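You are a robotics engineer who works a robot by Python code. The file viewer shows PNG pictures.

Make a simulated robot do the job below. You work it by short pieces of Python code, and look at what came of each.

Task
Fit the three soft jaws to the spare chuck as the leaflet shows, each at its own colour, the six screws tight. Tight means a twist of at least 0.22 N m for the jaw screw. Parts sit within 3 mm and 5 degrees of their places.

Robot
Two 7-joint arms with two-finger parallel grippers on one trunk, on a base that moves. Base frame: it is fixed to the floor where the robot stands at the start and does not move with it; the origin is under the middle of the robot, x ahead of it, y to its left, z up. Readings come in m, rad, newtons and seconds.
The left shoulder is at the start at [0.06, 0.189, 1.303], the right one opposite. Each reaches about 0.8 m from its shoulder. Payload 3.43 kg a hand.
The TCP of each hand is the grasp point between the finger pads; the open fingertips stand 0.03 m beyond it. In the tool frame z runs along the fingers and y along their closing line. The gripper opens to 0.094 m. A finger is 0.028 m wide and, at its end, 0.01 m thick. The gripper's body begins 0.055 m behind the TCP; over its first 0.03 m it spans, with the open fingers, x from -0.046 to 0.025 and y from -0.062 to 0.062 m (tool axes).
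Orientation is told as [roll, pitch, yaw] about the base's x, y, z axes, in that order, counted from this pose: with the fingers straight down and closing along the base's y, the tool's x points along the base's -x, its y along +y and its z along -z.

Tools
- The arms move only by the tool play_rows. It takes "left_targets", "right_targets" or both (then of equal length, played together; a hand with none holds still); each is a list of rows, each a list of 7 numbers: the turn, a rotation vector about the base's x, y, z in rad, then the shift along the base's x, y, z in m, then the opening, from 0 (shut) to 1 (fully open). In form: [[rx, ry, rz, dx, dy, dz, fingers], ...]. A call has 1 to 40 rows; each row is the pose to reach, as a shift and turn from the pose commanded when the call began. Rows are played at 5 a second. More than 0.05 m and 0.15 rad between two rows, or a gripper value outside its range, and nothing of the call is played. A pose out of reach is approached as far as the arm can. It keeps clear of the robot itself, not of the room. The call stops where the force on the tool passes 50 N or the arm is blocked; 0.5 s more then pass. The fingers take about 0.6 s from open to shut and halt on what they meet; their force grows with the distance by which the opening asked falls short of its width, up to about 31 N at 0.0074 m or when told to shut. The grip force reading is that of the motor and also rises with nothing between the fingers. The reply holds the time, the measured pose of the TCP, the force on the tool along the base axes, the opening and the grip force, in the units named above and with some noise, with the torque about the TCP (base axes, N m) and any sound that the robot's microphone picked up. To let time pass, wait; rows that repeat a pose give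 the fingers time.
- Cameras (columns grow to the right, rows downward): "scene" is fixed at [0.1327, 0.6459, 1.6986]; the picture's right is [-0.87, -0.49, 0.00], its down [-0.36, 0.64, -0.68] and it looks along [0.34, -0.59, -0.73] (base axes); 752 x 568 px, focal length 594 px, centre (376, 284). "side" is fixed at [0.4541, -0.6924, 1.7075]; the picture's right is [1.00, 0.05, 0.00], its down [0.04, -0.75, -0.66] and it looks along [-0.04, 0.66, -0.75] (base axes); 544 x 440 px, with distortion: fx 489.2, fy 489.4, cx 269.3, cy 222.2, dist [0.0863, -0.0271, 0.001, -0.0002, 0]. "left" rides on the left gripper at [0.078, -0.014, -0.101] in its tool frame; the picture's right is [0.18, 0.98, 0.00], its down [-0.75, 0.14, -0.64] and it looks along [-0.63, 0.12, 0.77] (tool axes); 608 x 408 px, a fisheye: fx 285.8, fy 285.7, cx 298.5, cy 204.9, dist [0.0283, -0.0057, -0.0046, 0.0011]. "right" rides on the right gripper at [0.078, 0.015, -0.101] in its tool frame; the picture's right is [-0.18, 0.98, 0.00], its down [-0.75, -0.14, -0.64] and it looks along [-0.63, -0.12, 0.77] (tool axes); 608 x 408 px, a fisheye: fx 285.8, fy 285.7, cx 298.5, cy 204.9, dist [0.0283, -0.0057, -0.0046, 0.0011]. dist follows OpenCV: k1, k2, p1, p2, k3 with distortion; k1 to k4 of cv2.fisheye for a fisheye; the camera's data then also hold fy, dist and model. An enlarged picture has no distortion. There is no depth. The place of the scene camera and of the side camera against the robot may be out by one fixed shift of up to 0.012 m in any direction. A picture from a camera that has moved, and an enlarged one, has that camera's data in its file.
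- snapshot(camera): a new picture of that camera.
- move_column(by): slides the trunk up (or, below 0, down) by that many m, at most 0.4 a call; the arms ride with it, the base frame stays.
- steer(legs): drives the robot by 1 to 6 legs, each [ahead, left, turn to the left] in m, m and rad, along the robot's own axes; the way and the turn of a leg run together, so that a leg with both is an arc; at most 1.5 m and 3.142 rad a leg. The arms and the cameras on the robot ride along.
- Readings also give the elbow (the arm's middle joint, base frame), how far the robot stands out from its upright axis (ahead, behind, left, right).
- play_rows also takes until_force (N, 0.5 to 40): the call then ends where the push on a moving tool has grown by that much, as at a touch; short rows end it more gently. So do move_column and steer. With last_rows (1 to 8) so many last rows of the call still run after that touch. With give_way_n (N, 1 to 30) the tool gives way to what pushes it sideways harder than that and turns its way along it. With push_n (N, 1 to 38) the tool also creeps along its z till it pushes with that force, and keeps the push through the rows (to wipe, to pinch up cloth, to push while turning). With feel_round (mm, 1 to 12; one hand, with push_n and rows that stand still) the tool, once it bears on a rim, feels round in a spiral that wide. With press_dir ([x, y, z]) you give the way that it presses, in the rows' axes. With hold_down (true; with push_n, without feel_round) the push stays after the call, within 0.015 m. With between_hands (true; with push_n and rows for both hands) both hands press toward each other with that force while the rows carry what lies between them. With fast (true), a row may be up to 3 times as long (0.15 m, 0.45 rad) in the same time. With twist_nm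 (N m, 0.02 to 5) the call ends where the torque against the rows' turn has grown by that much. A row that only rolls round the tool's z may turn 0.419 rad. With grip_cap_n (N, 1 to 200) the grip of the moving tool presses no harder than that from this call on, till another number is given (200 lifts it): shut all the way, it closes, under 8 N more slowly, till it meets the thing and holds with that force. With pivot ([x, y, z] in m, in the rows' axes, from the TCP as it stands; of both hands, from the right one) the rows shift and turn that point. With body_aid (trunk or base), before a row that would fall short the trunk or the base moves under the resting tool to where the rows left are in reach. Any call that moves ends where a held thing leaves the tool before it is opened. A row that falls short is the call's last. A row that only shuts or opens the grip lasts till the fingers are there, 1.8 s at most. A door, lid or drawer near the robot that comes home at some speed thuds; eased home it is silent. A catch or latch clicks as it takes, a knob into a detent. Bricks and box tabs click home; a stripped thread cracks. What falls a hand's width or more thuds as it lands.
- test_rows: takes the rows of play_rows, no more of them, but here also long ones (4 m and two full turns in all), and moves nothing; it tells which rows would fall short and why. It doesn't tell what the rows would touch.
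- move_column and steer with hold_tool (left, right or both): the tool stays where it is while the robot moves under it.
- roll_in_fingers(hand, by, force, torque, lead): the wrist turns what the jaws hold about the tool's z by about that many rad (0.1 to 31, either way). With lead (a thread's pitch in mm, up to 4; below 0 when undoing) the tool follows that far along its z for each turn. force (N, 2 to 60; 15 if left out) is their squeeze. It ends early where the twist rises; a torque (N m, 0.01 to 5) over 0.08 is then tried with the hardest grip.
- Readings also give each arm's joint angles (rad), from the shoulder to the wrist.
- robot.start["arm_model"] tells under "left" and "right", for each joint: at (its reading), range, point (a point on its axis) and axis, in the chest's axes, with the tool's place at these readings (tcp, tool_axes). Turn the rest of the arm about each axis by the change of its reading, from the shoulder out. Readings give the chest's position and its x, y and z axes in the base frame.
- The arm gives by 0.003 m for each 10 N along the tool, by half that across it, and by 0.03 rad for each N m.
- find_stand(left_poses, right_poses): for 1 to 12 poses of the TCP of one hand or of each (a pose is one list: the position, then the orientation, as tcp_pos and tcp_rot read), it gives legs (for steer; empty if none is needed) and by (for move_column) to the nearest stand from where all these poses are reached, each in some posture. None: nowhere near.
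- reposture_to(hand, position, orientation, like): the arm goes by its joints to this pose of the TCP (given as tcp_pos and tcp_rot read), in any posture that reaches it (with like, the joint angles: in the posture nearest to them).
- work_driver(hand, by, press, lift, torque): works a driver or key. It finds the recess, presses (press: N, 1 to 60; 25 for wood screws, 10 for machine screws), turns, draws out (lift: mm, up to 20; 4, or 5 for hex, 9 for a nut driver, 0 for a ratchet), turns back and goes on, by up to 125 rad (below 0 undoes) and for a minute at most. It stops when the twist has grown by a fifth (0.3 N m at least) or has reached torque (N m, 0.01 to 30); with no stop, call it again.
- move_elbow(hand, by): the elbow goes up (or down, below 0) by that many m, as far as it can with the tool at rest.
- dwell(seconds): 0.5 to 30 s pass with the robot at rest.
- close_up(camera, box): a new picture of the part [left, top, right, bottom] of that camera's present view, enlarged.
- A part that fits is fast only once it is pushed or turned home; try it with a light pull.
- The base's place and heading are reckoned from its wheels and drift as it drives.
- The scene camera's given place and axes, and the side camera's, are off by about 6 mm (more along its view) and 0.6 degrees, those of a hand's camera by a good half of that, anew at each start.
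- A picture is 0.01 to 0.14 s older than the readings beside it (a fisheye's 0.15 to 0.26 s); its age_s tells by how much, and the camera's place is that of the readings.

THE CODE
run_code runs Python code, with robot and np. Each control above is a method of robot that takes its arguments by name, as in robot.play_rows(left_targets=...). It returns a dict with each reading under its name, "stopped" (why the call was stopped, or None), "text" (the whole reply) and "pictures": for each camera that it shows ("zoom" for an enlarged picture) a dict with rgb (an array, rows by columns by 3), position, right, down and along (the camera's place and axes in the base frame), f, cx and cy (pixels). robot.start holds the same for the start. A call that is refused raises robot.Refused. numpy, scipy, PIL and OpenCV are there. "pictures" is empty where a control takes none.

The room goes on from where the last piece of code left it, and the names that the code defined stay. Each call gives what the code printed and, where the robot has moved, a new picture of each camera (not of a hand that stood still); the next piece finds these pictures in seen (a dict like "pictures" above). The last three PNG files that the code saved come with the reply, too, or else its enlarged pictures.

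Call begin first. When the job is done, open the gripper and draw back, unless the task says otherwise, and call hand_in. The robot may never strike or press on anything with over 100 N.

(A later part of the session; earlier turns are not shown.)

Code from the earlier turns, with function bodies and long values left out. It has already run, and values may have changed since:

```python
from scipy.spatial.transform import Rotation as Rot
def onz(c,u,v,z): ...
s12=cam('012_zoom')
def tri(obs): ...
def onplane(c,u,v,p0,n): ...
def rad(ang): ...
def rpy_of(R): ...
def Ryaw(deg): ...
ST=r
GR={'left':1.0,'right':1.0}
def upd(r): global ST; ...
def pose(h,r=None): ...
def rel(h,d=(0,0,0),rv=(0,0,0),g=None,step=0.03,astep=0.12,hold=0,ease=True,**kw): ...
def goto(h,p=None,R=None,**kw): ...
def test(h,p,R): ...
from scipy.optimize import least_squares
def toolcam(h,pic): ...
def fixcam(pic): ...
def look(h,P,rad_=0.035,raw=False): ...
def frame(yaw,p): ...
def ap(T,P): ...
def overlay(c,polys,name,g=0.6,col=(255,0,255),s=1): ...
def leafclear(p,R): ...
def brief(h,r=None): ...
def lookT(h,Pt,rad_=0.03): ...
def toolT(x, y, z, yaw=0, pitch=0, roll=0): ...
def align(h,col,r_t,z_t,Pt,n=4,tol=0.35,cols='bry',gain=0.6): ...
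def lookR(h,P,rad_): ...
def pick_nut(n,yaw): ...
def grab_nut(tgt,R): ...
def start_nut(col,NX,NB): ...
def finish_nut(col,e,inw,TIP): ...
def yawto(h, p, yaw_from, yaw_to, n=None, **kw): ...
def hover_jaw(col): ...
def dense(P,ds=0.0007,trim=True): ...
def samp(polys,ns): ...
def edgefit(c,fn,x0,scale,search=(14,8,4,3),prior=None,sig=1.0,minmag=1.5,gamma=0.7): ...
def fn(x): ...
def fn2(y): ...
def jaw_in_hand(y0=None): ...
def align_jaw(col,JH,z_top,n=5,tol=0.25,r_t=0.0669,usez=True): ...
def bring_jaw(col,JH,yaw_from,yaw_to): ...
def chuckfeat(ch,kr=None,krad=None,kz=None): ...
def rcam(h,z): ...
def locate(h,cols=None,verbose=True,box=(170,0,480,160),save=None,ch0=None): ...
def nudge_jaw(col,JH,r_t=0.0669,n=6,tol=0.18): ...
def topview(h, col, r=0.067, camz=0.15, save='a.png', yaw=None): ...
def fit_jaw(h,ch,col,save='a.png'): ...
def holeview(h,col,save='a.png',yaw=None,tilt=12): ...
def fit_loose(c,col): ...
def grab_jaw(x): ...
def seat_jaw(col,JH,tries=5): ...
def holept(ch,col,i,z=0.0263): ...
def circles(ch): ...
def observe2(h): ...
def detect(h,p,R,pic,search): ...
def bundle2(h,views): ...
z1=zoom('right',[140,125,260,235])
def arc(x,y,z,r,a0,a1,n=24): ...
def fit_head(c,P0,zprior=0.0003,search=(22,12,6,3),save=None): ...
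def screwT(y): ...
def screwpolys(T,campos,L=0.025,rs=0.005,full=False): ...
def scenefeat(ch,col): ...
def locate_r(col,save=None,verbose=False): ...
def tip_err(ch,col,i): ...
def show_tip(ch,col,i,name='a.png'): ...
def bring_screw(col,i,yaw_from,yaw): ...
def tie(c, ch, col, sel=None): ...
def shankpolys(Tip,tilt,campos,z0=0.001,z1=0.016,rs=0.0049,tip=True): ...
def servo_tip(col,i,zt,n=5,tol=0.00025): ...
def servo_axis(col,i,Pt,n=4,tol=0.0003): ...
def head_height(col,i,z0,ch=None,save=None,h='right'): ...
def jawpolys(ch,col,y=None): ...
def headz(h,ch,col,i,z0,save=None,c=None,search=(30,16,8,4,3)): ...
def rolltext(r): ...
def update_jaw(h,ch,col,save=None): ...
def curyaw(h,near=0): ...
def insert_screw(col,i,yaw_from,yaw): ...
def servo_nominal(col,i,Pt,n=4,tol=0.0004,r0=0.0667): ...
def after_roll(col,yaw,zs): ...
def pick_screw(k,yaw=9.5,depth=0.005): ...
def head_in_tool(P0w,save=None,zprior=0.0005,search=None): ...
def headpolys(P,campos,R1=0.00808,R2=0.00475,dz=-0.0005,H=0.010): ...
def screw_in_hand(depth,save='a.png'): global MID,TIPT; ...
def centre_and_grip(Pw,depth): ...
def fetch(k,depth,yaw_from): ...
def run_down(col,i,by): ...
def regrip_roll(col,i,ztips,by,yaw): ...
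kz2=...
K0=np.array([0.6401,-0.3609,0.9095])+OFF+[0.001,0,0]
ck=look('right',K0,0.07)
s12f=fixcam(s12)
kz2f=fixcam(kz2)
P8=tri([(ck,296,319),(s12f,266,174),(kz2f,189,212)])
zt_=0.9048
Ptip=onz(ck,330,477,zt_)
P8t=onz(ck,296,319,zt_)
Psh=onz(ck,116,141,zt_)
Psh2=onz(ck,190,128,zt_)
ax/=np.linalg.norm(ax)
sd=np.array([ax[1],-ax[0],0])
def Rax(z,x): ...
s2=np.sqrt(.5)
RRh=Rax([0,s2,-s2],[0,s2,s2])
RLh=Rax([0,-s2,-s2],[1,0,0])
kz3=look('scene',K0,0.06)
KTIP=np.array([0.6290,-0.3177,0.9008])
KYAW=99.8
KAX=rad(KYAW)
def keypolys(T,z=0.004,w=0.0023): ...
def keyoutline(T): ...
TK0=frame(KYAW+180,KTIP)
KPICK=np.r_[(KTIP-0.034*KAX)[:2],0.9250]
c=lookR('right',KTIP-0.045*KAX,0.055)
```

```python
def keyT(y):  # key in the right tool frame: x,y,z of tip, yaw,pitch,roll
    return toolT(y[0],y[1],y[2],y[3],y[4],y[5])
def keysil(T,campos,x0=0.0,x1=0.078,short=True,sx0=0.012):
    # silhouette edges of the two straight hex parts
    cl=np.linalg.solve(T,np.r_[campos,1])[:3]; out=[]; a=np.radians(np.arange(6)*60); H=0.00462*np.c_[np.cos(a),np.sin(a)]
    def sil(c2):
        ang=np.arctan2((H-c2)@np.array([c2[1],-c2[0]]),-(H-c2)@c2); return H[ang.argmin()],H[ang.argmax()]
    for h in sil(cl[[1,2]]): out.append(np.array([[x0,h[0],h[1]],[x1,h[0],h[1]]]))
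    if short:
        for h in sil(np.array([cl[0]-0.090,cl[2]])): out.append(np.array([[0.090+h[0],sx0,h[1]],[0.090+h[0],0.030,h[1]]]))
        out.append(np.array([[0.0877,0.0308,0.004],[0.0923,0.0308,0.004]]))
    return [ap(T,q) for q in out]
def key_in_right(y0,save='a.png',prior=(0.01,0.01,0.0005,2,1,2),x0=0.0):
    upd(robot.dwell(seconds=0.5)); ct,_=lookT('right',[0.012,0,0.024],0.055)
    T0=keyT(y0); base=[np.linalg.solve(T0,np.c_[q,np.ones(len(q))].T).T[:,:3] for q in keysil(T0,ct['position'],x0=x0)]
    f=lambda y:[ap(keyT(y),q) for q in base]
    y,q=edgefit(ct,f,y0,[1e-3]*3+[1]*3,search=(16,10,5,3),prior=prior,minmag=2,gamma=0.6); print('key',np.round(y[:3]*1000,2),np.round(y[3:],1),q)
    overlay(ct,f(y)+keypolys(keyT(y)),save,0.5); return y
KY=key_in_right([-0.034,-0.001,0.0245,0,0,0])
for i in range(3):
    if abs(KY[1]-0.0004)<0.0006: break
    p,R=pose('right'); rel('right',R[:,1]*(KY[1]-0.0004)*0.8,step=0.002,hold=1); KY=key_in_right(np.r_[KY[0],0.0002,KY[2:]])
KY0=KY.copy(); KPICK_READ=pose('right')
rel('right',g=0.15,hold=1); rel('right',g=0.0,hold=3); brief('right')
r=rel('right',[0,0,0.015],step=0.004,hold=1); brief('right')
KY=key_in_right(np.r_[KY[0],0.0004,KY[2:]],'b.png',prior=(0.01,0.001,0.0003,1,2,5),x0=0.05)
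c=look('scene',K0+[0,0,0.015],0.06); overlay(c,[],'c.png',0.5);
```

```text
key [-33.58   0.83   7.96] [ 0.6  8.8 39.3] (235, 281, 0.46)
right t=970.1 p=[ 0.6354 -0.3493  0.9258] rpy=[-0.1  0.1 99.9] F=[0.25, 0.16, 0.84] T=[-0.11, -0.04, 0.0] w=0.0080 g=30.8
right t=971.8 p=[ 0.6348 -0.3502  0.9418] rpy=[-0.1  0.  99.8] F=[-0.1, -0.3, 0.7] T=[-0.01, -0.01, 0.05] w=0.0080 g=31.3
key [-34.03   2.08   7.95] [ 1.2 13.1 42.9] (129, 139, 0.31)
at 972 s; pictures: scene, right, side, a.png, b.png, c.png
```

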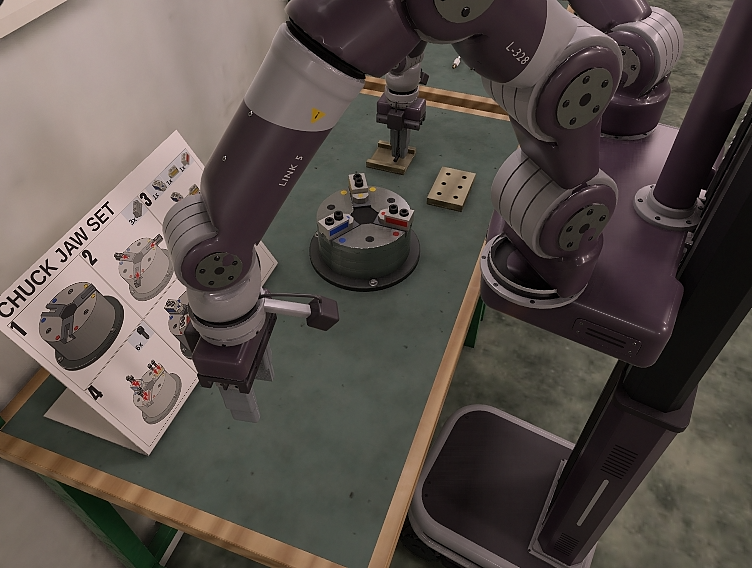

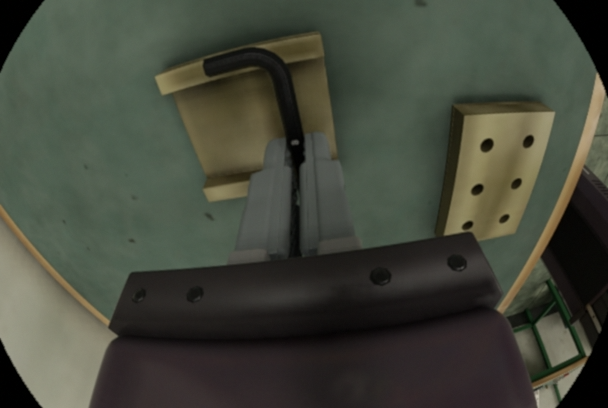

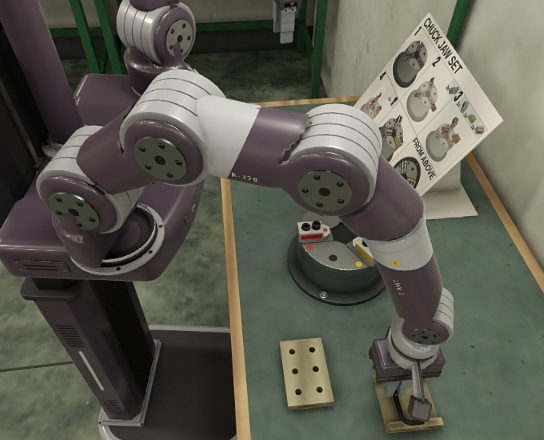

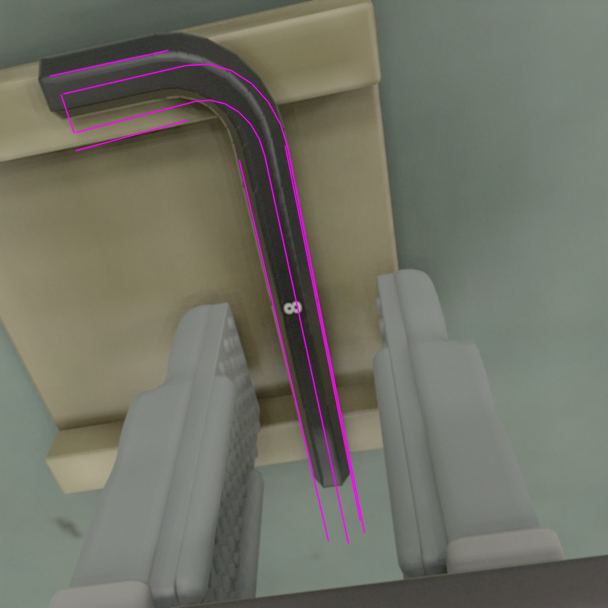

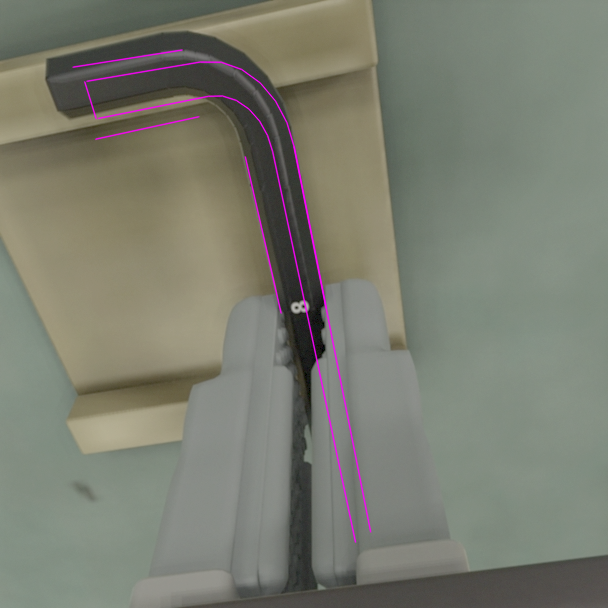

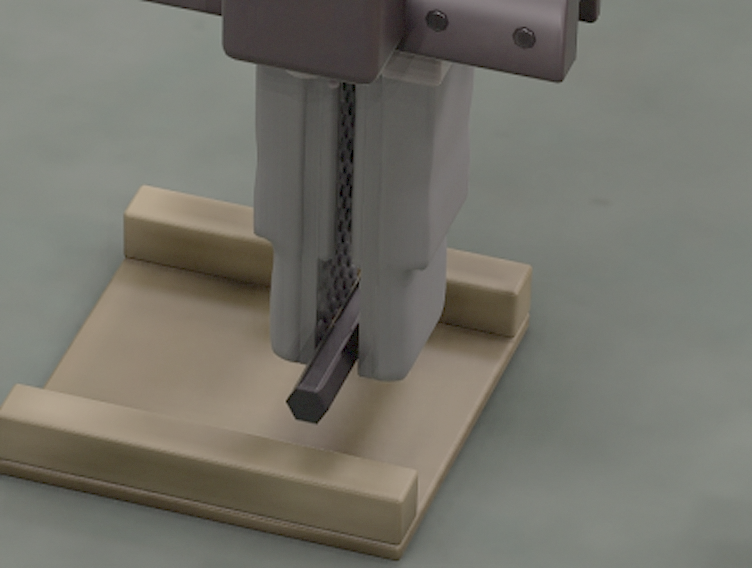

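```python
def fitsub(c,full,y0,free,scale,**kw):
    y0=np.array(y0,float)
    def mk(v): y=y0.copy(); y[free]=v; return y
    v,q=edgefit(c,lambda v:full(mk(v)),y0[free],[scale[i] for i in free],**kw); return mk(v),q
def darkpic(c,thr=None):
    d=dict(c); g=c['rgb'].astype(float).mean(2); thr=thr or 45
    d['rgb']=np.repeat((255/(1+np.exp(-(g-thr)/6)))[...,None],3,2).astype(np.uint8); return d
rel('right',[0,0,0.06],step=0.02,hold=1); upd(robot.dwell(seconds=0.5))
ct,_=lookT('right',[0.03,-0.008,0.024],0.042); print(np.percentile(ct['rgb'].mean(2),[2,5,10,20,50]))
y0=[-0.0335,0.0004,0.0250,0,0,0]
T0=keyT(y0); base=[np.linalg.solve(T0,np.c_[q,np.ones(len(q))].T).T[:,:3] for q in keysil(T0,ct['position'],x0=0.053)]
full=lambda y:[ap(keyT(y),q) for q in base]
KY,q=fitsub(ct,full,y0,[0,1,3],[1e-3]*3+[1]*3,search=(14,8,4,3),minmag=3); print(KY[:3]*1000,KY[3:],q)
overlay(ct,full(KY)+keypolys(keyT(KY)),'a.png',0.5)
print(ST['right_joint angles'],ST['left_joint angles'])
```

```text
[ 9.     12.3333 22.     52.     67.3333]
[-32.044    1.4669  25.    ] [0.7661 0.     0.    ] (130, 131, 0.96)
[0.199, 0.709, 0.515, 1.396, 0.003, 0.517, -1.941] [0.937, 0.271, 0.349, 1.843, -0.002, 0.682, -0.593]
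at 974 s; pictures: scene, right, side, a.png
```

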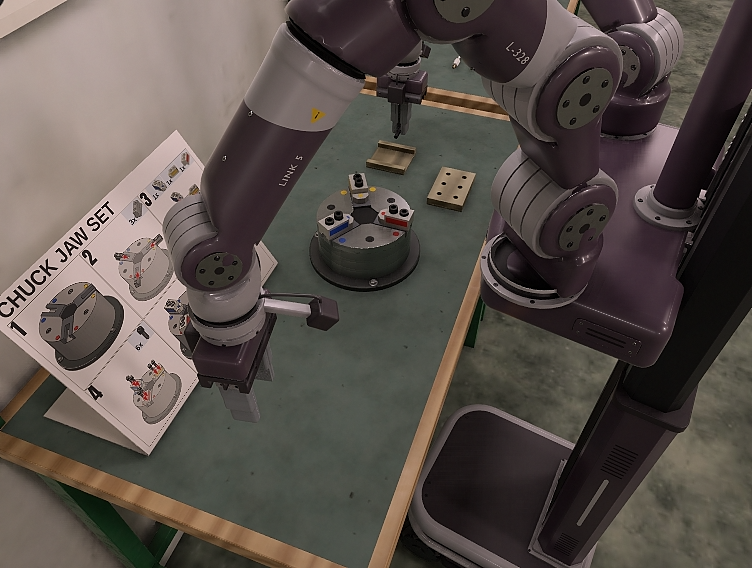

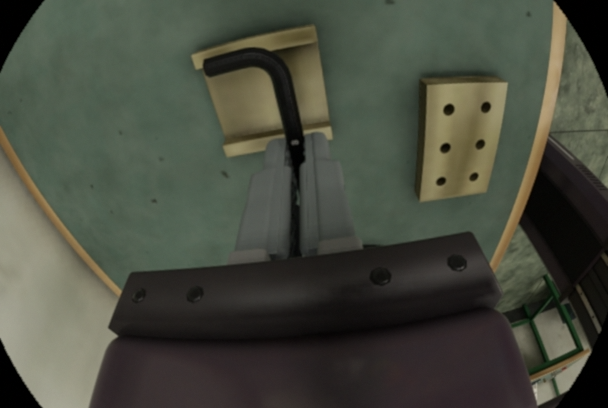

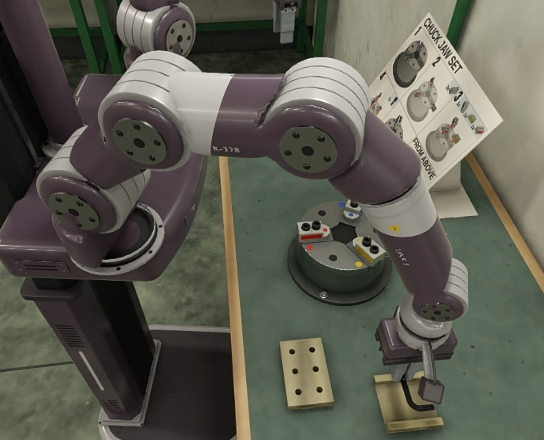

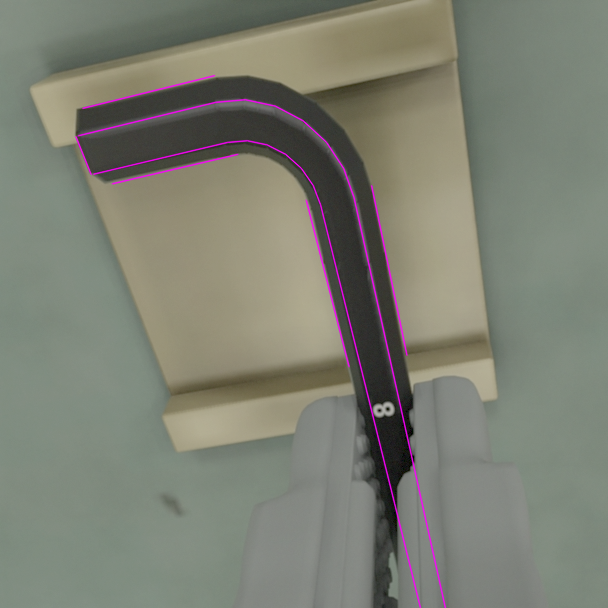

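```python
H=np.array([0.52,-0.12,1.14]); pr=H-0.0253*RRh[:,2]
rel('right',[0,0,0.08],step=0.04)
yawto('right',[0.54,-0.26,1.14],99.8,-90); brief('right')
test('right',pr,RRh)
def testpath(h,poses):
    p0,Rm=pose(h); rows=[[*Rot.from_matrix(R@Rm.T).as_rotvec(),*(np.array(p)-p0),GR[h]] for p,R in poses]
    print(robot.test_rows(**{h+'_targets':[[float(x) for x in q] for q in rows]})['text'])
r=goto('right',pr,RRh,step=0.03,astep=0.1,hold=2); brief('right'); print(ST['right_joint angles'])
pl=H+0.054*RRh[:,0]; pre=pl-0.07*RLh[:,2]; print(pl,pre)
RX=lambda d:Rot.from_euler('x',d,degrees=True).as_matrix()
for sg in (-1,1):
    print(sg); testpath('left',[([0.48,0.25,1.2],Ryaw(20+sg*60)),([0.50,0.18,1.22],RX(-20)@Ryaw(sg*120)),([0.52,0.1,1.24],RX(-45)@Ryaw(sg*150)),(pre,RLh),(pl,RLh)])
```

```text
right t=981.6 p=[ 0.5377 -0.2604  1.1393] rpy=[ -0.2  -0.2 -89.8] F=[0.2, -0.1, -0.8] T=[-0.04, 0.01, 0.04] w=0.0080 g=31.7
every row is in reach
right t=984.1 p=[ 0.5187 -0.1386  1.1574] rpy=[ -0.2  45.3 -90.4] F=[-0.49, 0.17, 0.24] T=[-0.02, 0.01, 0.0] w=0.0080 g=31.2
[0.056, 0.068, 0.735, 1.848, 1.103, 0.92, 0.632]
[ 0.52   -0.0818  1.1782] [ 0.52   -0.0323  1.2277]
-1
left hand would fall short: row 3, 4, 5 (row 3: joint 6 at its end (1 is at the shoulder); short by 0.082 m and 0.75 rad; another posture of the arm reaches the last pose; with body_aid the robot looks for a place from which the rows are in reach)
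1
left hand would fall short: row 3, 4, 5 (row 3: joint 6 at its end (1 is at the shoulder); short by 0.084 m and 0.716 rad; another posture of the arm reaches the last pose; with body_aid the robot looks for a place from which the rows are in reach)
at 984 s; pictures: scene, right, side
```

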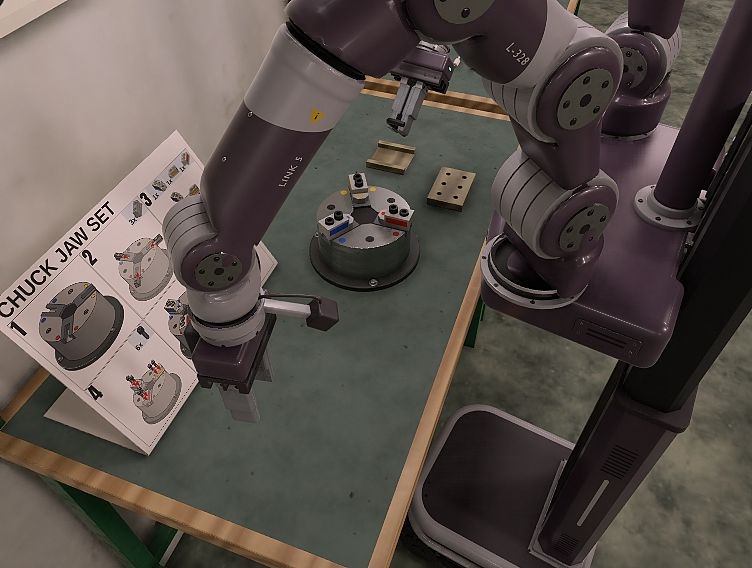

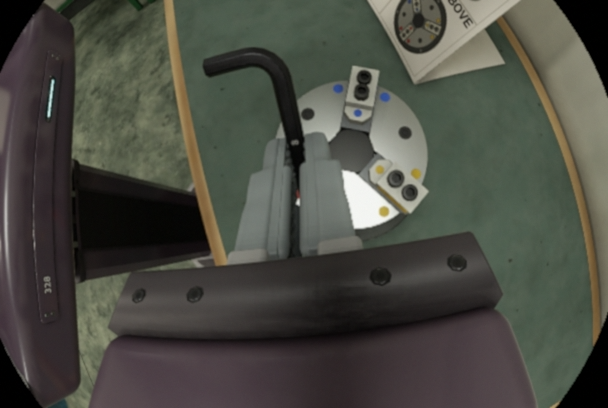

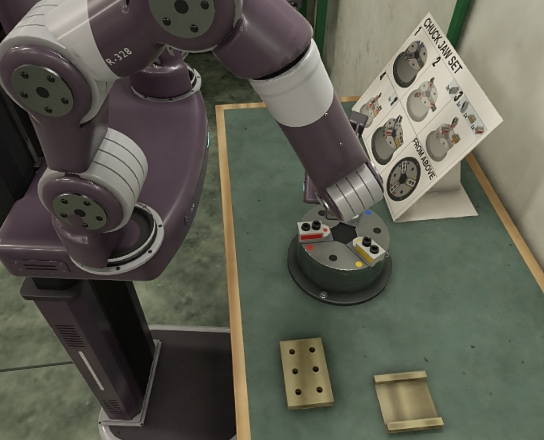

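```python
AM=robot.start['arm_model']
def fk(h,q,st=None):
    st=ST if st is None else st; m=AM[h]; T=np.eye(4); pts=[]
    for i in range(7):
        a=np.array(m['axis'][i]); a=a/np.linalg.norm(a); p=np.array(m['point'][i]); pts.append(T[:3,:3]@p+T[:3,3])
        Ri=Rot.from_rotvec(a*(q[i]-m['at'][i])).as_matrix(); A=np.eye(4); A[:3,:3]=Ri; A[:3,3]=p-Ri@p; T=T@A
    C=np.array(st['chest axes']).T; c0=np.array(st['chest position'])
    return c0+C@(T[:3,:3]@np.array(m['tcp'])+T[:3,3]), C@T[:3,:3]@np.array(m['tool_axes']).T, [c0+C@p for p in pts]
for h in('left','right'):
    p,R,_=fk(h,ST[h+'_joint angles']); print(p-pose(h)[0],np.degrees(Rot.from_matrix(R@pose(h)[1].T).magnitude()))
def ik(h,p,R,q0,dz=0):
    lo,hi=np.array(AM[h]['range']).T; lo=lo.copy(); hi=hi.copy(); lo[6]=-9; hi[6]=9; lo[5]=-3; hi[5]=3
    def res(q):
        pp,RR,_=fk(h,q); return np.r_[(pp+[0,0,dz]-p)*100,Rot.from_matrix(RR@R.T).as_rotvec()*30,0.05*(q[2]-0.45)]
    s=least_squares(res,np.clip(q0,lo+1e-3,hi-1e-3),bounds=(lo,hi)); return s.x,np.abs(s.fun[:6]).max()
RY=lambda d:Rot.from_euler('y',d,degrees=True).as_matrix()
RZ=lambda d:Rot.from_euler('z',d,degrees=True).as_matrix()
qr0=np.array(ST['right_joint angles']); ql0=np.array([-0.2,0.2,0.45,1.8,-0.9,0.7,-2.5])
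for Hh in ([0.55,-0.10,1.12],[0.58,-0.12,1.12]):
  for dz in (0,0.10):
    for ph,ps in ((0,0),(-20,0),(-35,0),(-20,20),(-35,20)):
        G=RZ(ps)@RY(ph); Rr_=G@RRh; Rl_=G@RLh; Hh=np.array(Hh); pl=Hh+0.054*Rr_[:,0]
        qr,er=ik('right',Hh-0.0253*Rr_[:,2],Rr_,qr0,dz); ql,el=ik('left',pl,Rl_,ql0,dz); ql2,el2=ik('left',pl-0.06*Rl_[:,2],Rl_,ql,dz)
        print(Hh,dz,ph,ps,'R',np.round(qr[3:],2),round(er,2),'L',np.round(ql[3:],2),round(el,2),'pre',np.round(ql2[3:],2))
```

```text
[-0.0004  0.0013 -0.0005] 0.11674933046978848
[0.0007 0.0028 0.0017] 0.21386034383075653
[ 0.55 -0.1   1.12] 0 0 0 R [1.91 1.19 0.87 0.57] 0.0 L [ 1.89  1.19  0.86 -4.04] 0.0 pre [ 1.87  1.01  0.98 -3.93]
[ 0.55 -0.1   1.12] 0 -20 0 R [ 2.14  1.68  0.79 -0.13] 0.0 L [ 2.15 -1.44 -0.75 -1.62] 0.0 pre [ 2.19 -1.71 -0.81 -1.44]
[ 0.55 -0.1   1.12] 0 -35 0 R [ 2.28  2.05  0.92 -0.69] 0.0 L [ 2.31 -1.01 -0.88 -2.22] 0.0 pre [ 2.41 -1.27 -0.87 -2.09]
[ 0.55 -0.1   1.12] 0 -20 20 R [1.89 1.2  0.93 0.04] 0.0 L [ 2.35 -0.75 -0.69 -1.87] 0.0 pre [ 2.46 -1.04 -0.63 -1.66]
[ 0.55 -0.1   1.12] 0 -35 20 R [ 2.03  1.5   0.95 -0.47] 0.0 L [ 2.47 -0.3  -0.95 -2.35] 0.0 pre [ 2.57 -0.44 -0.82 -2.28]
[ 0.55 -0.1   1.12] 0.1 0 0 R [1.84 1.41 0.8  0.24] 0.0 L [ 1.85  1.43  0.79 -4.39] 0.0 pre [ 1.89  1.22  0.85 -4.27]
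[ 0.55 -0.1   1.12] 0.1 -20 0 R [ 2.05  1.94  0.86 -0.51] 0.0 L [ 2.09 -1.14 -0.84 -2.04] 0.0 pre [ 2.19 -1.35 -0.83 -1.96]
[ 0.55 -0.1   1.12] 0.1 -35 0 R [ 2.16  2.21  1.07 -0.99] 0.0 L [ 2.22 -0.83 -1.08 -2.54] 0.0 pre [ 2.36 -1.   -1.05 -2.56]
[ 0.55 -0.1   1.12] 0.1 -20 20 R [ 1.82  1.39  0.86 -0.26] 0.0 L [ 2.29 -0.54 -1.   -2.17] 0.0 pre [ 2.46 -0.66 -0.98 -2.19]
[ 0.55 -0.1   1.12] 0.1 -35 20 R [ 1.93  1.67  0.95 -0.77] 0.0 L [ 2.36 -0.25 -1.32 -2.47] 0.0 pre [ 2.57 -0.33 -1.41 -2.54]
[ 0.58 -0.12  1.12] 0 0 0 R [1.77 1.09 0.92 0.65] 0.0 L [ 1.75  1.16  0.87 -3.93] 0.0 pre [ 1.74  1.01  0.98 -3.84]
[ 0.58 -0.12  1.12] 0 -20 0 R [ 2.01  1.54  0.8  -0.02] 0.0 L [ 2.02  1.67  0.72 -4.65] 0.0 pre [ 2.08  1.44  0.78 -4.51]
[ 0.58 -0.12  1.12] 0 -35 0 R [ 2.16  1.91  0.89 -0.58] 0.0 L [ 2.19 -1.01 -0.82 -2.13] 0.0 pre [ 2.29 -1.23 -0.83 -2.02]
[ 0.58 -0.12  1.12] 0 -20 20 R [1.75 1.11 0.98 0.12] 0.0 L [ 2.22 -0.77 -0.62 -1.79] 0.0 pre [ 2.34 -1.02 -0.59 -1.61]
[ 0.58 -0.12  1.12] 0 -35 20 R [ 1.9   1.39  0.98 -0.36] 0.0 L [ 2.34 -0.29 -0.85 -2.32] 0.0 pre [ 2.51 -0.39 -0.8  -2.28]
[ 0.58 -0.12  1.12] 0.1 0 0 R [1.71 1.27 0.83 0.37] 0.0 L [ 1.71  1.37  0.79 -4.25] 0.0 pre [ 1.76  1.2   0.86 -4.15]
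[ 0.58 -0.12  1.12] 0.1 -20 0 R [ 1.93  1.78  0.83 -0.38] 0.0 L [ 1.97 -1.18 -0.8  -1.91] 0.0 pre [ 2.08 -1.36 -0.8  -1.84]
[ 0.58 -0.12  1.12] 0.1 -35 0 R [ 2.05  2.09  1.   -0.88] 0.0 L [ 2.1  -0.83 -1.01 -2.43] 0.0 pre [ 2.25 -0.97 -1.   -2.45]
[ 0.58 -0.12  1.12] 0.1 -20 20 R [ 1.68  1.26  0.9  -0.13] 0.0 L [ 2.16 -0.55 -0.89 -2.09] 0.0 pre [ 2.34 -0.65 -0.89 -2.09]
[ 0.58 -0.12  1.12] 0.1 -35 20 R [ 1.8   1.54  0.95 -0.63] 0.0 L [ 2.24 -0.24 -1.18 -2.42] 0.0 pre [ 2.46 -0.29 -1.26 -2.47]
at 984 s; pictures: none, as the robot has not moved
```

```python
r=upd(robot.move_column(by=0.10,hold_tool='both')); brief('right'); brief('left'); print(ST['chest position'])
H=np.array([0.55,-0.10,1.11]); pr=H-0.0253*RRh[:,2]
r=goto('right',pr,RRh,step=0.02,hold=2); brief('right'); print(ST['right_joint angles'])
pl=H+0.054*RRh[:,0]; pre=pl-0.06*RLh[:,2]; print(pl,pre)
LP=[([0.50,0.25,1.14],Ryaw(90)),([0.53,0.14,1.15],RX(-20)@Ryaw(130)),([0.55,0.05,1.18],RX(-40)@Ryaw(165)),(pre,RLh),(pl,RLh)]
for p,R in LP: print(np.round(ik('left',np.array(p),R,np.array([0,0.3,0.45,1.8,0.5,0.7,1.8]))[0],2), leafclear(np.array(p),R))
testpath('left',LP)
```

```text
right t=986.5 p=[ 0.5192 -0.1374  1.1582] rpy=[ -0.2  45.2 -90.4] F=[0.4, 0.5, -0.6] T=[-0.01, 0.01, 0.0] w=0.0080 g=30.8
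left t=986.5 p=[0.4219 0.3999 1.1482] rpy=[-0.2  0.5 19.8] F=[-0.7, -0.1, -0.8] T=[0.01, 0.0, 0.0] w=0.0430 g=0.1
[0.1517, -0.08, 1.375]
right t=988.0 p=[ 0.5511 -0.1193  1.1277] rpy=[  0.   44.6 -90.2] F=[0.34, -0.39, -0.18] T=[0.01, 0.0, 0.04] w=0.0080 g=31.5
[-0.01, 0.463, 0.845, 1.571, 1.335, 0.81, 0.365]
[ 0.55   -0.0618  1.1482] [ 0.55   -0.0194  1.1906]
[ 0.44  0.43  0.45  1.97 -0.    0.29  1.13] 0.2056404984230459
[0.3  0.46 0.45 1.91 0.69 0.54 1.33] 0.2003854713670246
[0.2  0.49 0.45 1.86 1.02 0.83 1.77] 0.21201356233396149
[0.04 0.49 0.45 1.89 1.23 0.85 2.  ] 0.21152689797664623
[-0.09  0.62  0.45  1.85  1.43  0.79  1.88] 0.1966934838384142
every row is in reach
at 988 s; pictures: scene, right, side
```

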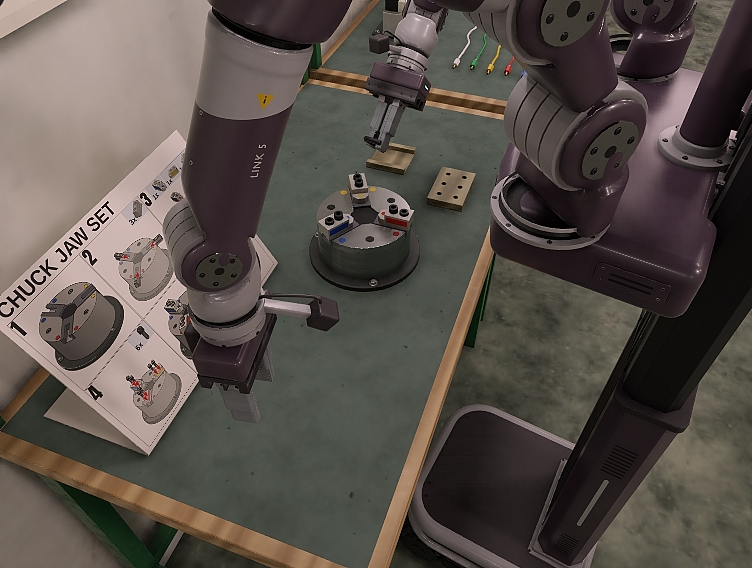

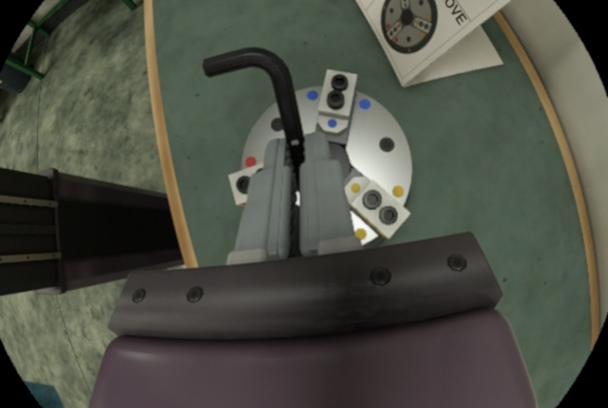

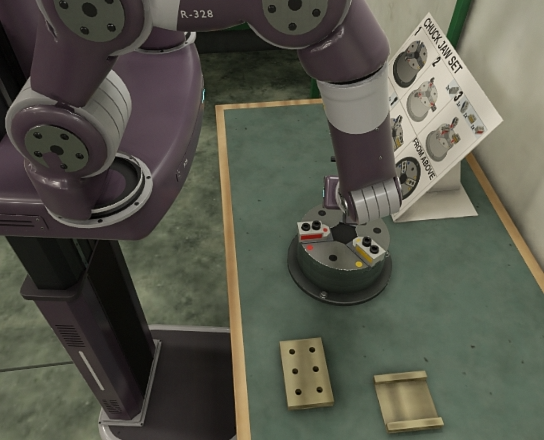

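```python
for p,R in LP[:3]:
    r=goto('left',p,R,g=0.35,step=0.035,astep=0.13)
    if r['stopped']: brief('left'); break
def key_world():
    p,R=pose('right'); Tw=np.eye(4); Tw[:3,:3]=R; Tw[:3,3]=p; return Tw@keyT(KY)
KY=np.array([-0.032,0.0004,0.0254,0,0,0])
upd(robot.dwell(seconds=0.5)); TKw=key_world()
RL=Rax(-TKw[:3,0],-TKw[:3,1]); pl=ap(TKw,[0.086,0,0])[0]
r=goto('left',pl-0.06*RL[:,2],RL,step=0.02,hold=2); brief('left'); brief('right'); print(ST['left_joint angles'])
TKw=key_world()
c=lookR('left',ap(TKw,[0.07,0.005,0])[0],0.05); overlay(c,keyoutline(TKw),'a.png',0.5);
```

```text
left t=996.9 p=[ 0.5526 -0.0206  1.1882] rpy=[ 45.1   0.1 180. ] F=[0.29, -0.72, 0.26] T=[-0.01, -0.01, -0.02] w=0.0328 g=0.1
right t=996.9 p=[ 0.5511 -0.1193  1.1278] rpy=[  0.   44.6 -90.2] F=[0.26, 0.12, -0.26] T=[-0.02, 0.0, -0.03] w=0.0080 g=31.1
[0.044, 0.531, 0.387, 1.923, 1.243, 0.846, 1.972]
at 997 s; pictures: scene, left, side, a.png
```

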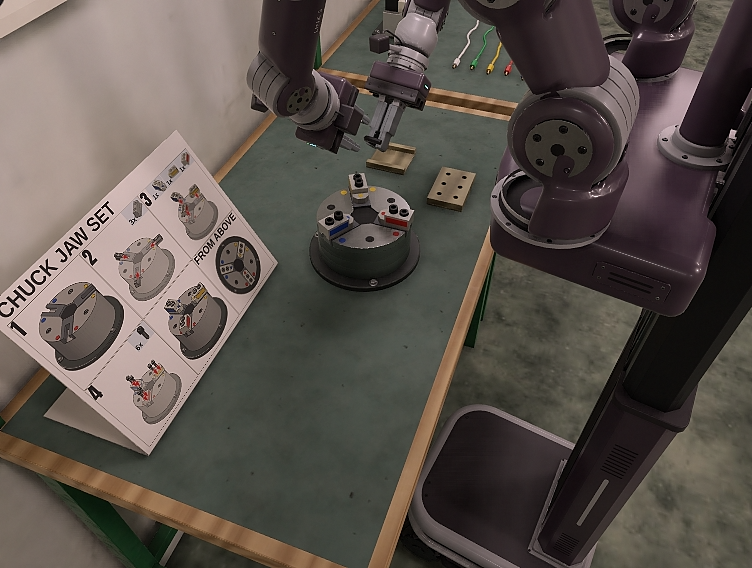

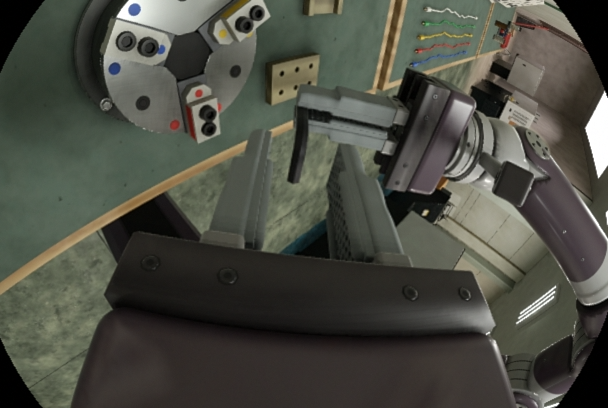

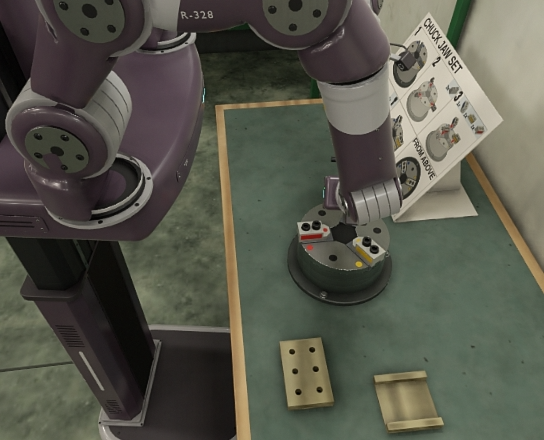

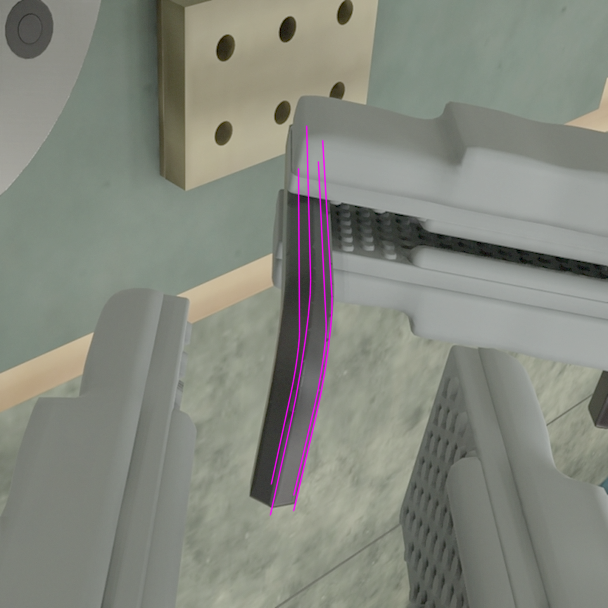

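```python
TKw=key_world(); pl=ap(TKw,[0.086,0,0])[0]
r=goto('left',pl,RL,step=0.005,hold=2,until_force=4); brief('left'); brief('right')
upd(robot.dwell(seconds=0.5)); TKw=key_world(); p,R=pose('left'); TL=np.eye(4); TL[:3,:3]=R; TL[:3,3]=p
print('key in left',np.linalg.solve(TL,TKw)[:3])
w=ST['left_gripper_width']/2
fing=[ap(TL,np.array([[0.014,s*w,0],[0.014,s*w,0.03],[-0.014,s*w,0.03],[-0.014,s*w,0]])) for s in(-1,1)]
c=lookR('left',ap(TKw,[0.06,0.0,0])[0],0.035); overlay(c,keyoutline(TKw)+fing,'a.png',0.5)
cr=lookR('right',ap(TKw,[0.065,0.0,0])[0],0.035); overlay(cr,keyoutline(TKw)+fing,'b.png',0.5);
```

```text
left t=1000.3 p=[ 0.5521 -0.0622  1.1488] rpy=[ 45.6  -0.1 179.9] F=[-0.09, 0.37, -0.35] T=[-0.04, 0.03, 0.0] w=0.0328 g=0.0
right t=1000.3 p=[ 0.5513 -0.1194  1.1276] rpy=[  0.   44.7 -90.2] F=[-0.22, -0.1, 0.0] T=[0.01, 0.0, 0.0] w=0.0080 g=31.0
key in left [[-0.0003 -1.     -0.0026 -0.0002]
 [ 0.0052 -0.0026  1.     -0.0007]
 [-1.      0.0002  0.0052  0.0877]]
at 1001 s; pictures: scene, left, side, a.png, b.png
```

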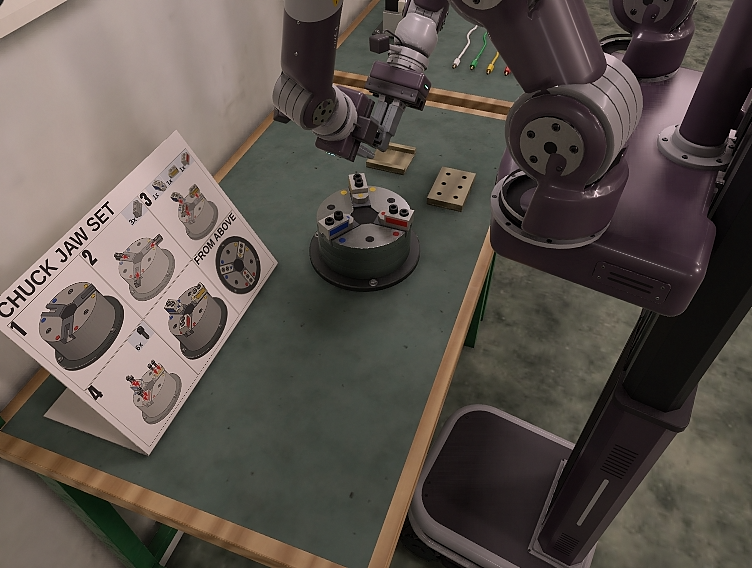

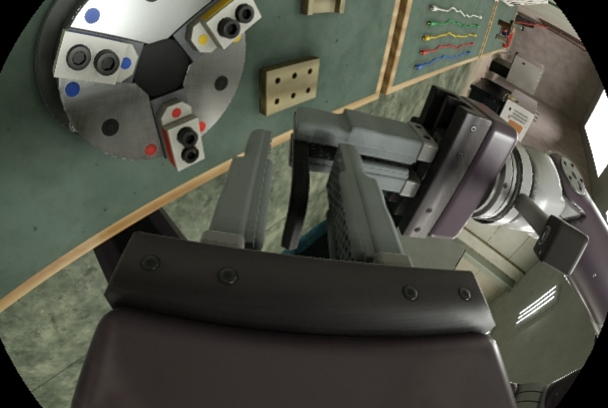

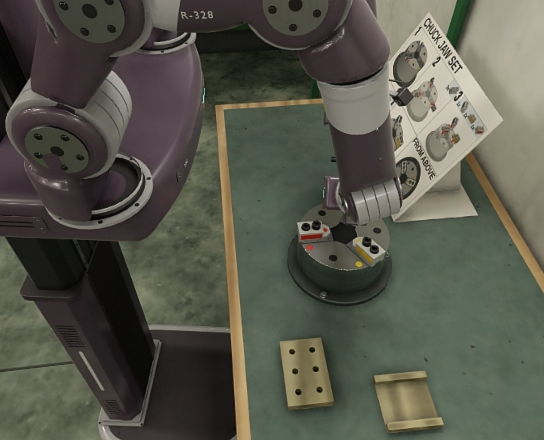

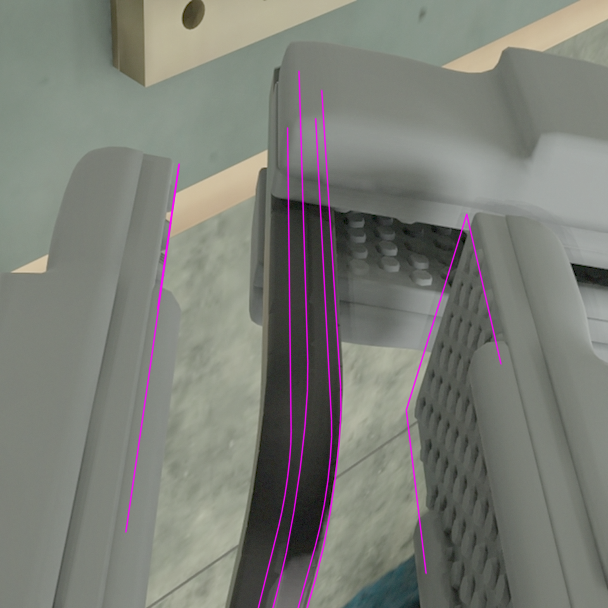

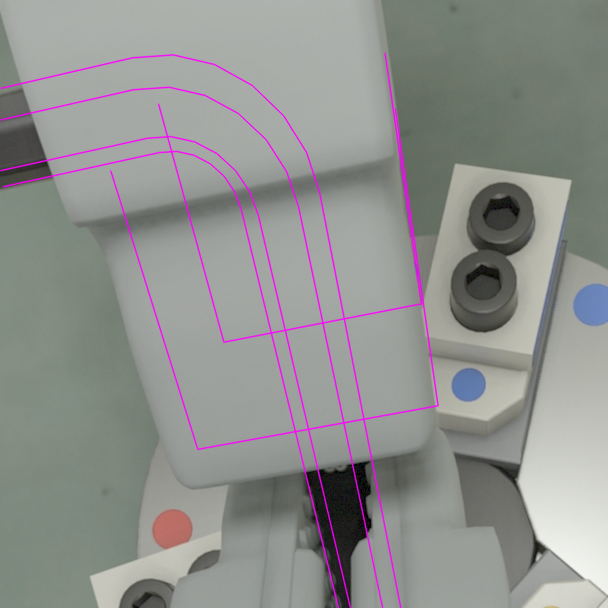

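```python
HAND_R=pose('right'); HAND_L=pose('left')
rel('left',g=0.15,hold=1); rel('left',g=0.0,hold=4); brief('left'); brief('right')
if 0.004<ST['left_gripper_width']<0.010 and ST['left_grip_force']>25:
    rel('right',g=0.3,hold=3); brief('left')
    p,R=pose('right'); rel('right',-0.05*R[:,2],step=0.01,hold=2); brief('right'); brief('left')
    p,R=pose('left'); TL=np.eye(4); TL[:3,:3]=R; TL[:3,3]=p
    KL=np.array([[0,-1,0,0],[0,0,1,0],[-1,0,0,0.0877],[0,0,0,1.]])
    c=lookR('left',ap(TL,[0,0,0.055])[0],0.035); overlay(c,keyoutline(TL@KL),'a.png',0.5)
    cr=lookR('right',ap(TL,[0,0,0.05])[0],0.05); overlay(cr,keyoutline(TL@KL),'b.png',0.5)
```

```text
left t=1003.0 p=[ 0.5513 -0.0624  1.1471] rpy=[ 45.6  -0.2 179.9] F=[-0.32, 0.55, 0.04] T=[0.04, 0.04, -0.01] w=0.0111 g=31.1
right t=1003.0 p=[ 0.5515 -0.1196  1.1278] rpy=[  0.   44.7 -90.4] F=[0.39, -0.45, -0.08] T=[0.0, 0.05, -0.04] w=0.0080 g=30.9
at 1003 s; pictures: scene, left, side
```

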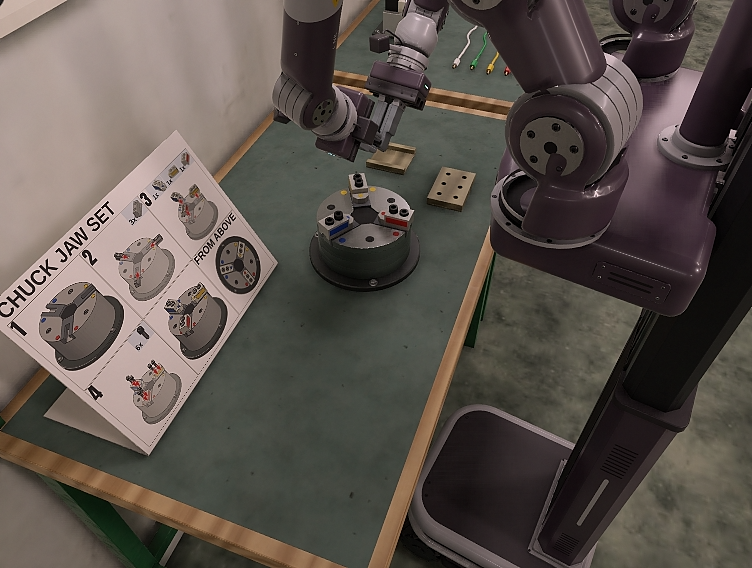

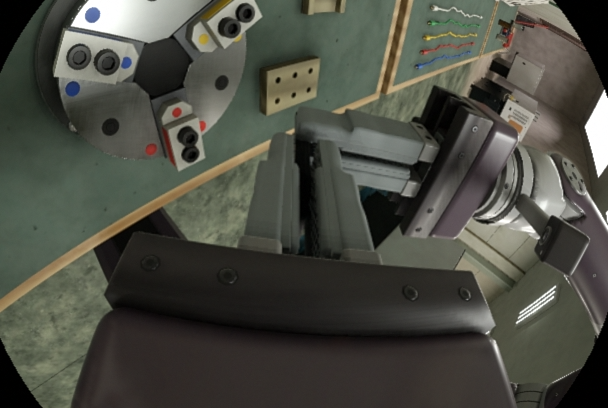

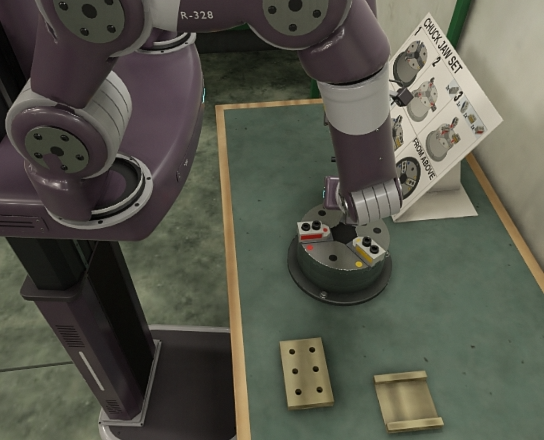

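```python
rel('left',g=0.3,hold=3)
c,_=lookT('left',[0.005,0.014,0.015],0.022); 
ribs=[np.array([[0.014,y,z],[0.008,y,z]]) for z in (0.008,0.012,0.016,0.02,0.03) for y in (ST['left_gripper_width']/2-0.0005,)]
overlay(c,ribs,'a.png',0.6)
z2t=toolcam('right',z1)
for uv in [(318,326),(338,345),(398,483)]: print(onplane(z2t,*uv,[0,-0.0469+0.0005,0],[0,1,0])*1000)
print(ST['left_gripper_width'])
```

```text
[ 12.7052 -46.4      4.6223]
[  8.8939 -46.4      6.4098]
[ -9.2122 -46.4      4.0277]
0.0284
at 1004 s; pictures: scene, left, side, a.png
```

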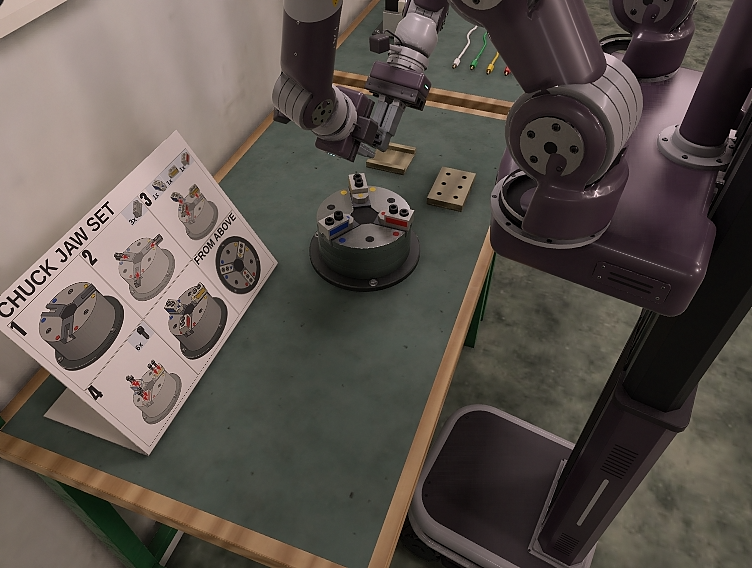

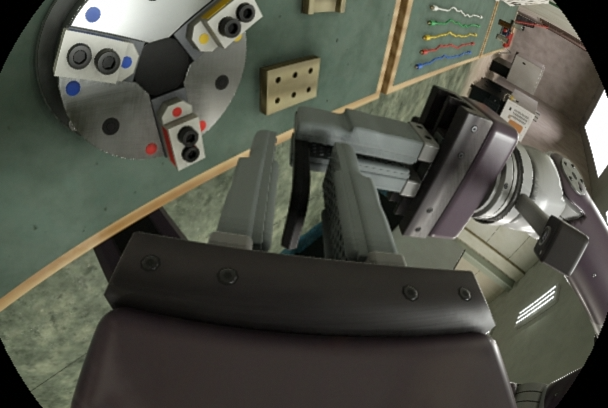

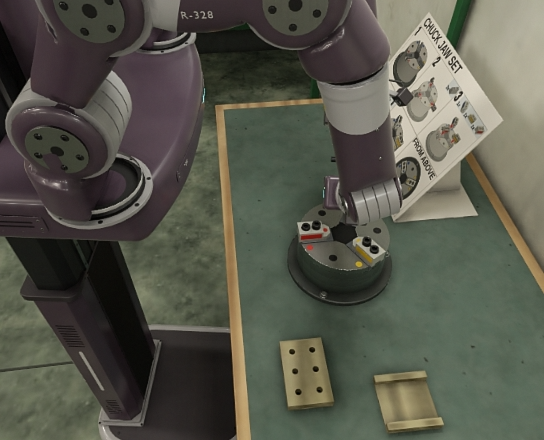

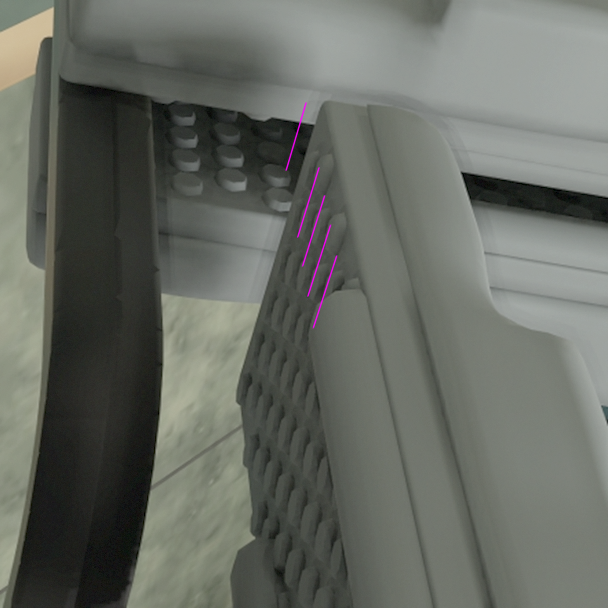

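```python
upd(robot.dwell(seconds=0.5)); TKw=key_world(); pl=ap(TKw,[0.1008,0,0])[0]; RL=Rax(-TKw[:3,0],-TKw[:3,1])
goto('left',pl,RL,step=0.005,hold=2)
TKw=key_world(); p,R=pose('left'); TL=np.eye(4); TL[:3,:3]=R; TL[:3,3]=p
print('key in left',np.linalg.solve(TL,TKw)[:3])
HAND_R=pose('right'); HAND_L=pose('left')
rel('left',g=0.15,hold=1); rel('left',g=0.0,hold=4); brief('left'); brief('right')
if 0.004<ST['left_gripper_width']<0.009 and ST['left_grip_force']>25:
    rel('right',g=0.3,hold=3); brief('left')
    p,R=pose('right'); rel('right',-0.05*R[:,2],step=0.01,hold=2); brief('right'); brief('left')
    p,R=pose('left'); TL=np.eye(4); TL[:3,:3]=R; TL[:3,3]=p
    KL=np.array([[0,-1,0,0],[0,0,1,0],[-1,0,0,0.101],[0,0,0,1.]])
    c=lookR('left',ap(TL,[0,0,0.06])[0],0.035); overlay(c,keyoutline(TL@KL),'a.png',0.5)
    cr=lookR('right',ap(TL,[0,0,0.055])[0],0.055); overlay(cr,keyoutline(TL@KL),'b.png',0.5)
```

```text
key in left [[ 0.0018 -1.     -0.0004  0.0003]
 [-0.0018 -0.0004  1.     -0.0001]
 [-1.     -0.0018 -0.0018  0.1024]]
left t=1008.4 p=[ 0.5521 -0.0541  1.1592] rpy=[ 45.6   0.2 179.8] F=[0.32, -0.51, 0.1] T=[0.08, -0.01, 0.04] w=0.0071 g=30.9
right t=1008.4 p=[ 0.5514 -0.1192  1.1277] rpy=[  0.1  44.6 -90.2] F=[-0.43, 0.3, 0.33] T=[-0.06, 0.02, -0.01] w=0.0080 g=31.0
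left t=1010.0 p=[ 0.5521 -0.054   1.1593] rpy=[ 45.7   0.1 179.8] F=[-0.03, 0.03, -0.2] T=[-0.03, 0.02, -0.01] w=0.0071 g=31.0
right t=1011.9 p=[ 0.5504 -0.1528  1.163 ] rpy=[  0.   44.6 -90.4] F=[-0.12, 0.08, 0.31] T=[-0.02, 0.0, -0.02] w=0.0280 g=0.2
left t=1011.9 p=[ 0.5521 -0.0542  1.1593] rpy=[ 45.7   0.1 179.8] F=[0.04, -0.28, 0.06] T=[0.01, -0.03, -0.02] w=0.0071 g=31.0
at 1012 s; pictures: scene, right, left, side, a.png, b.png
```

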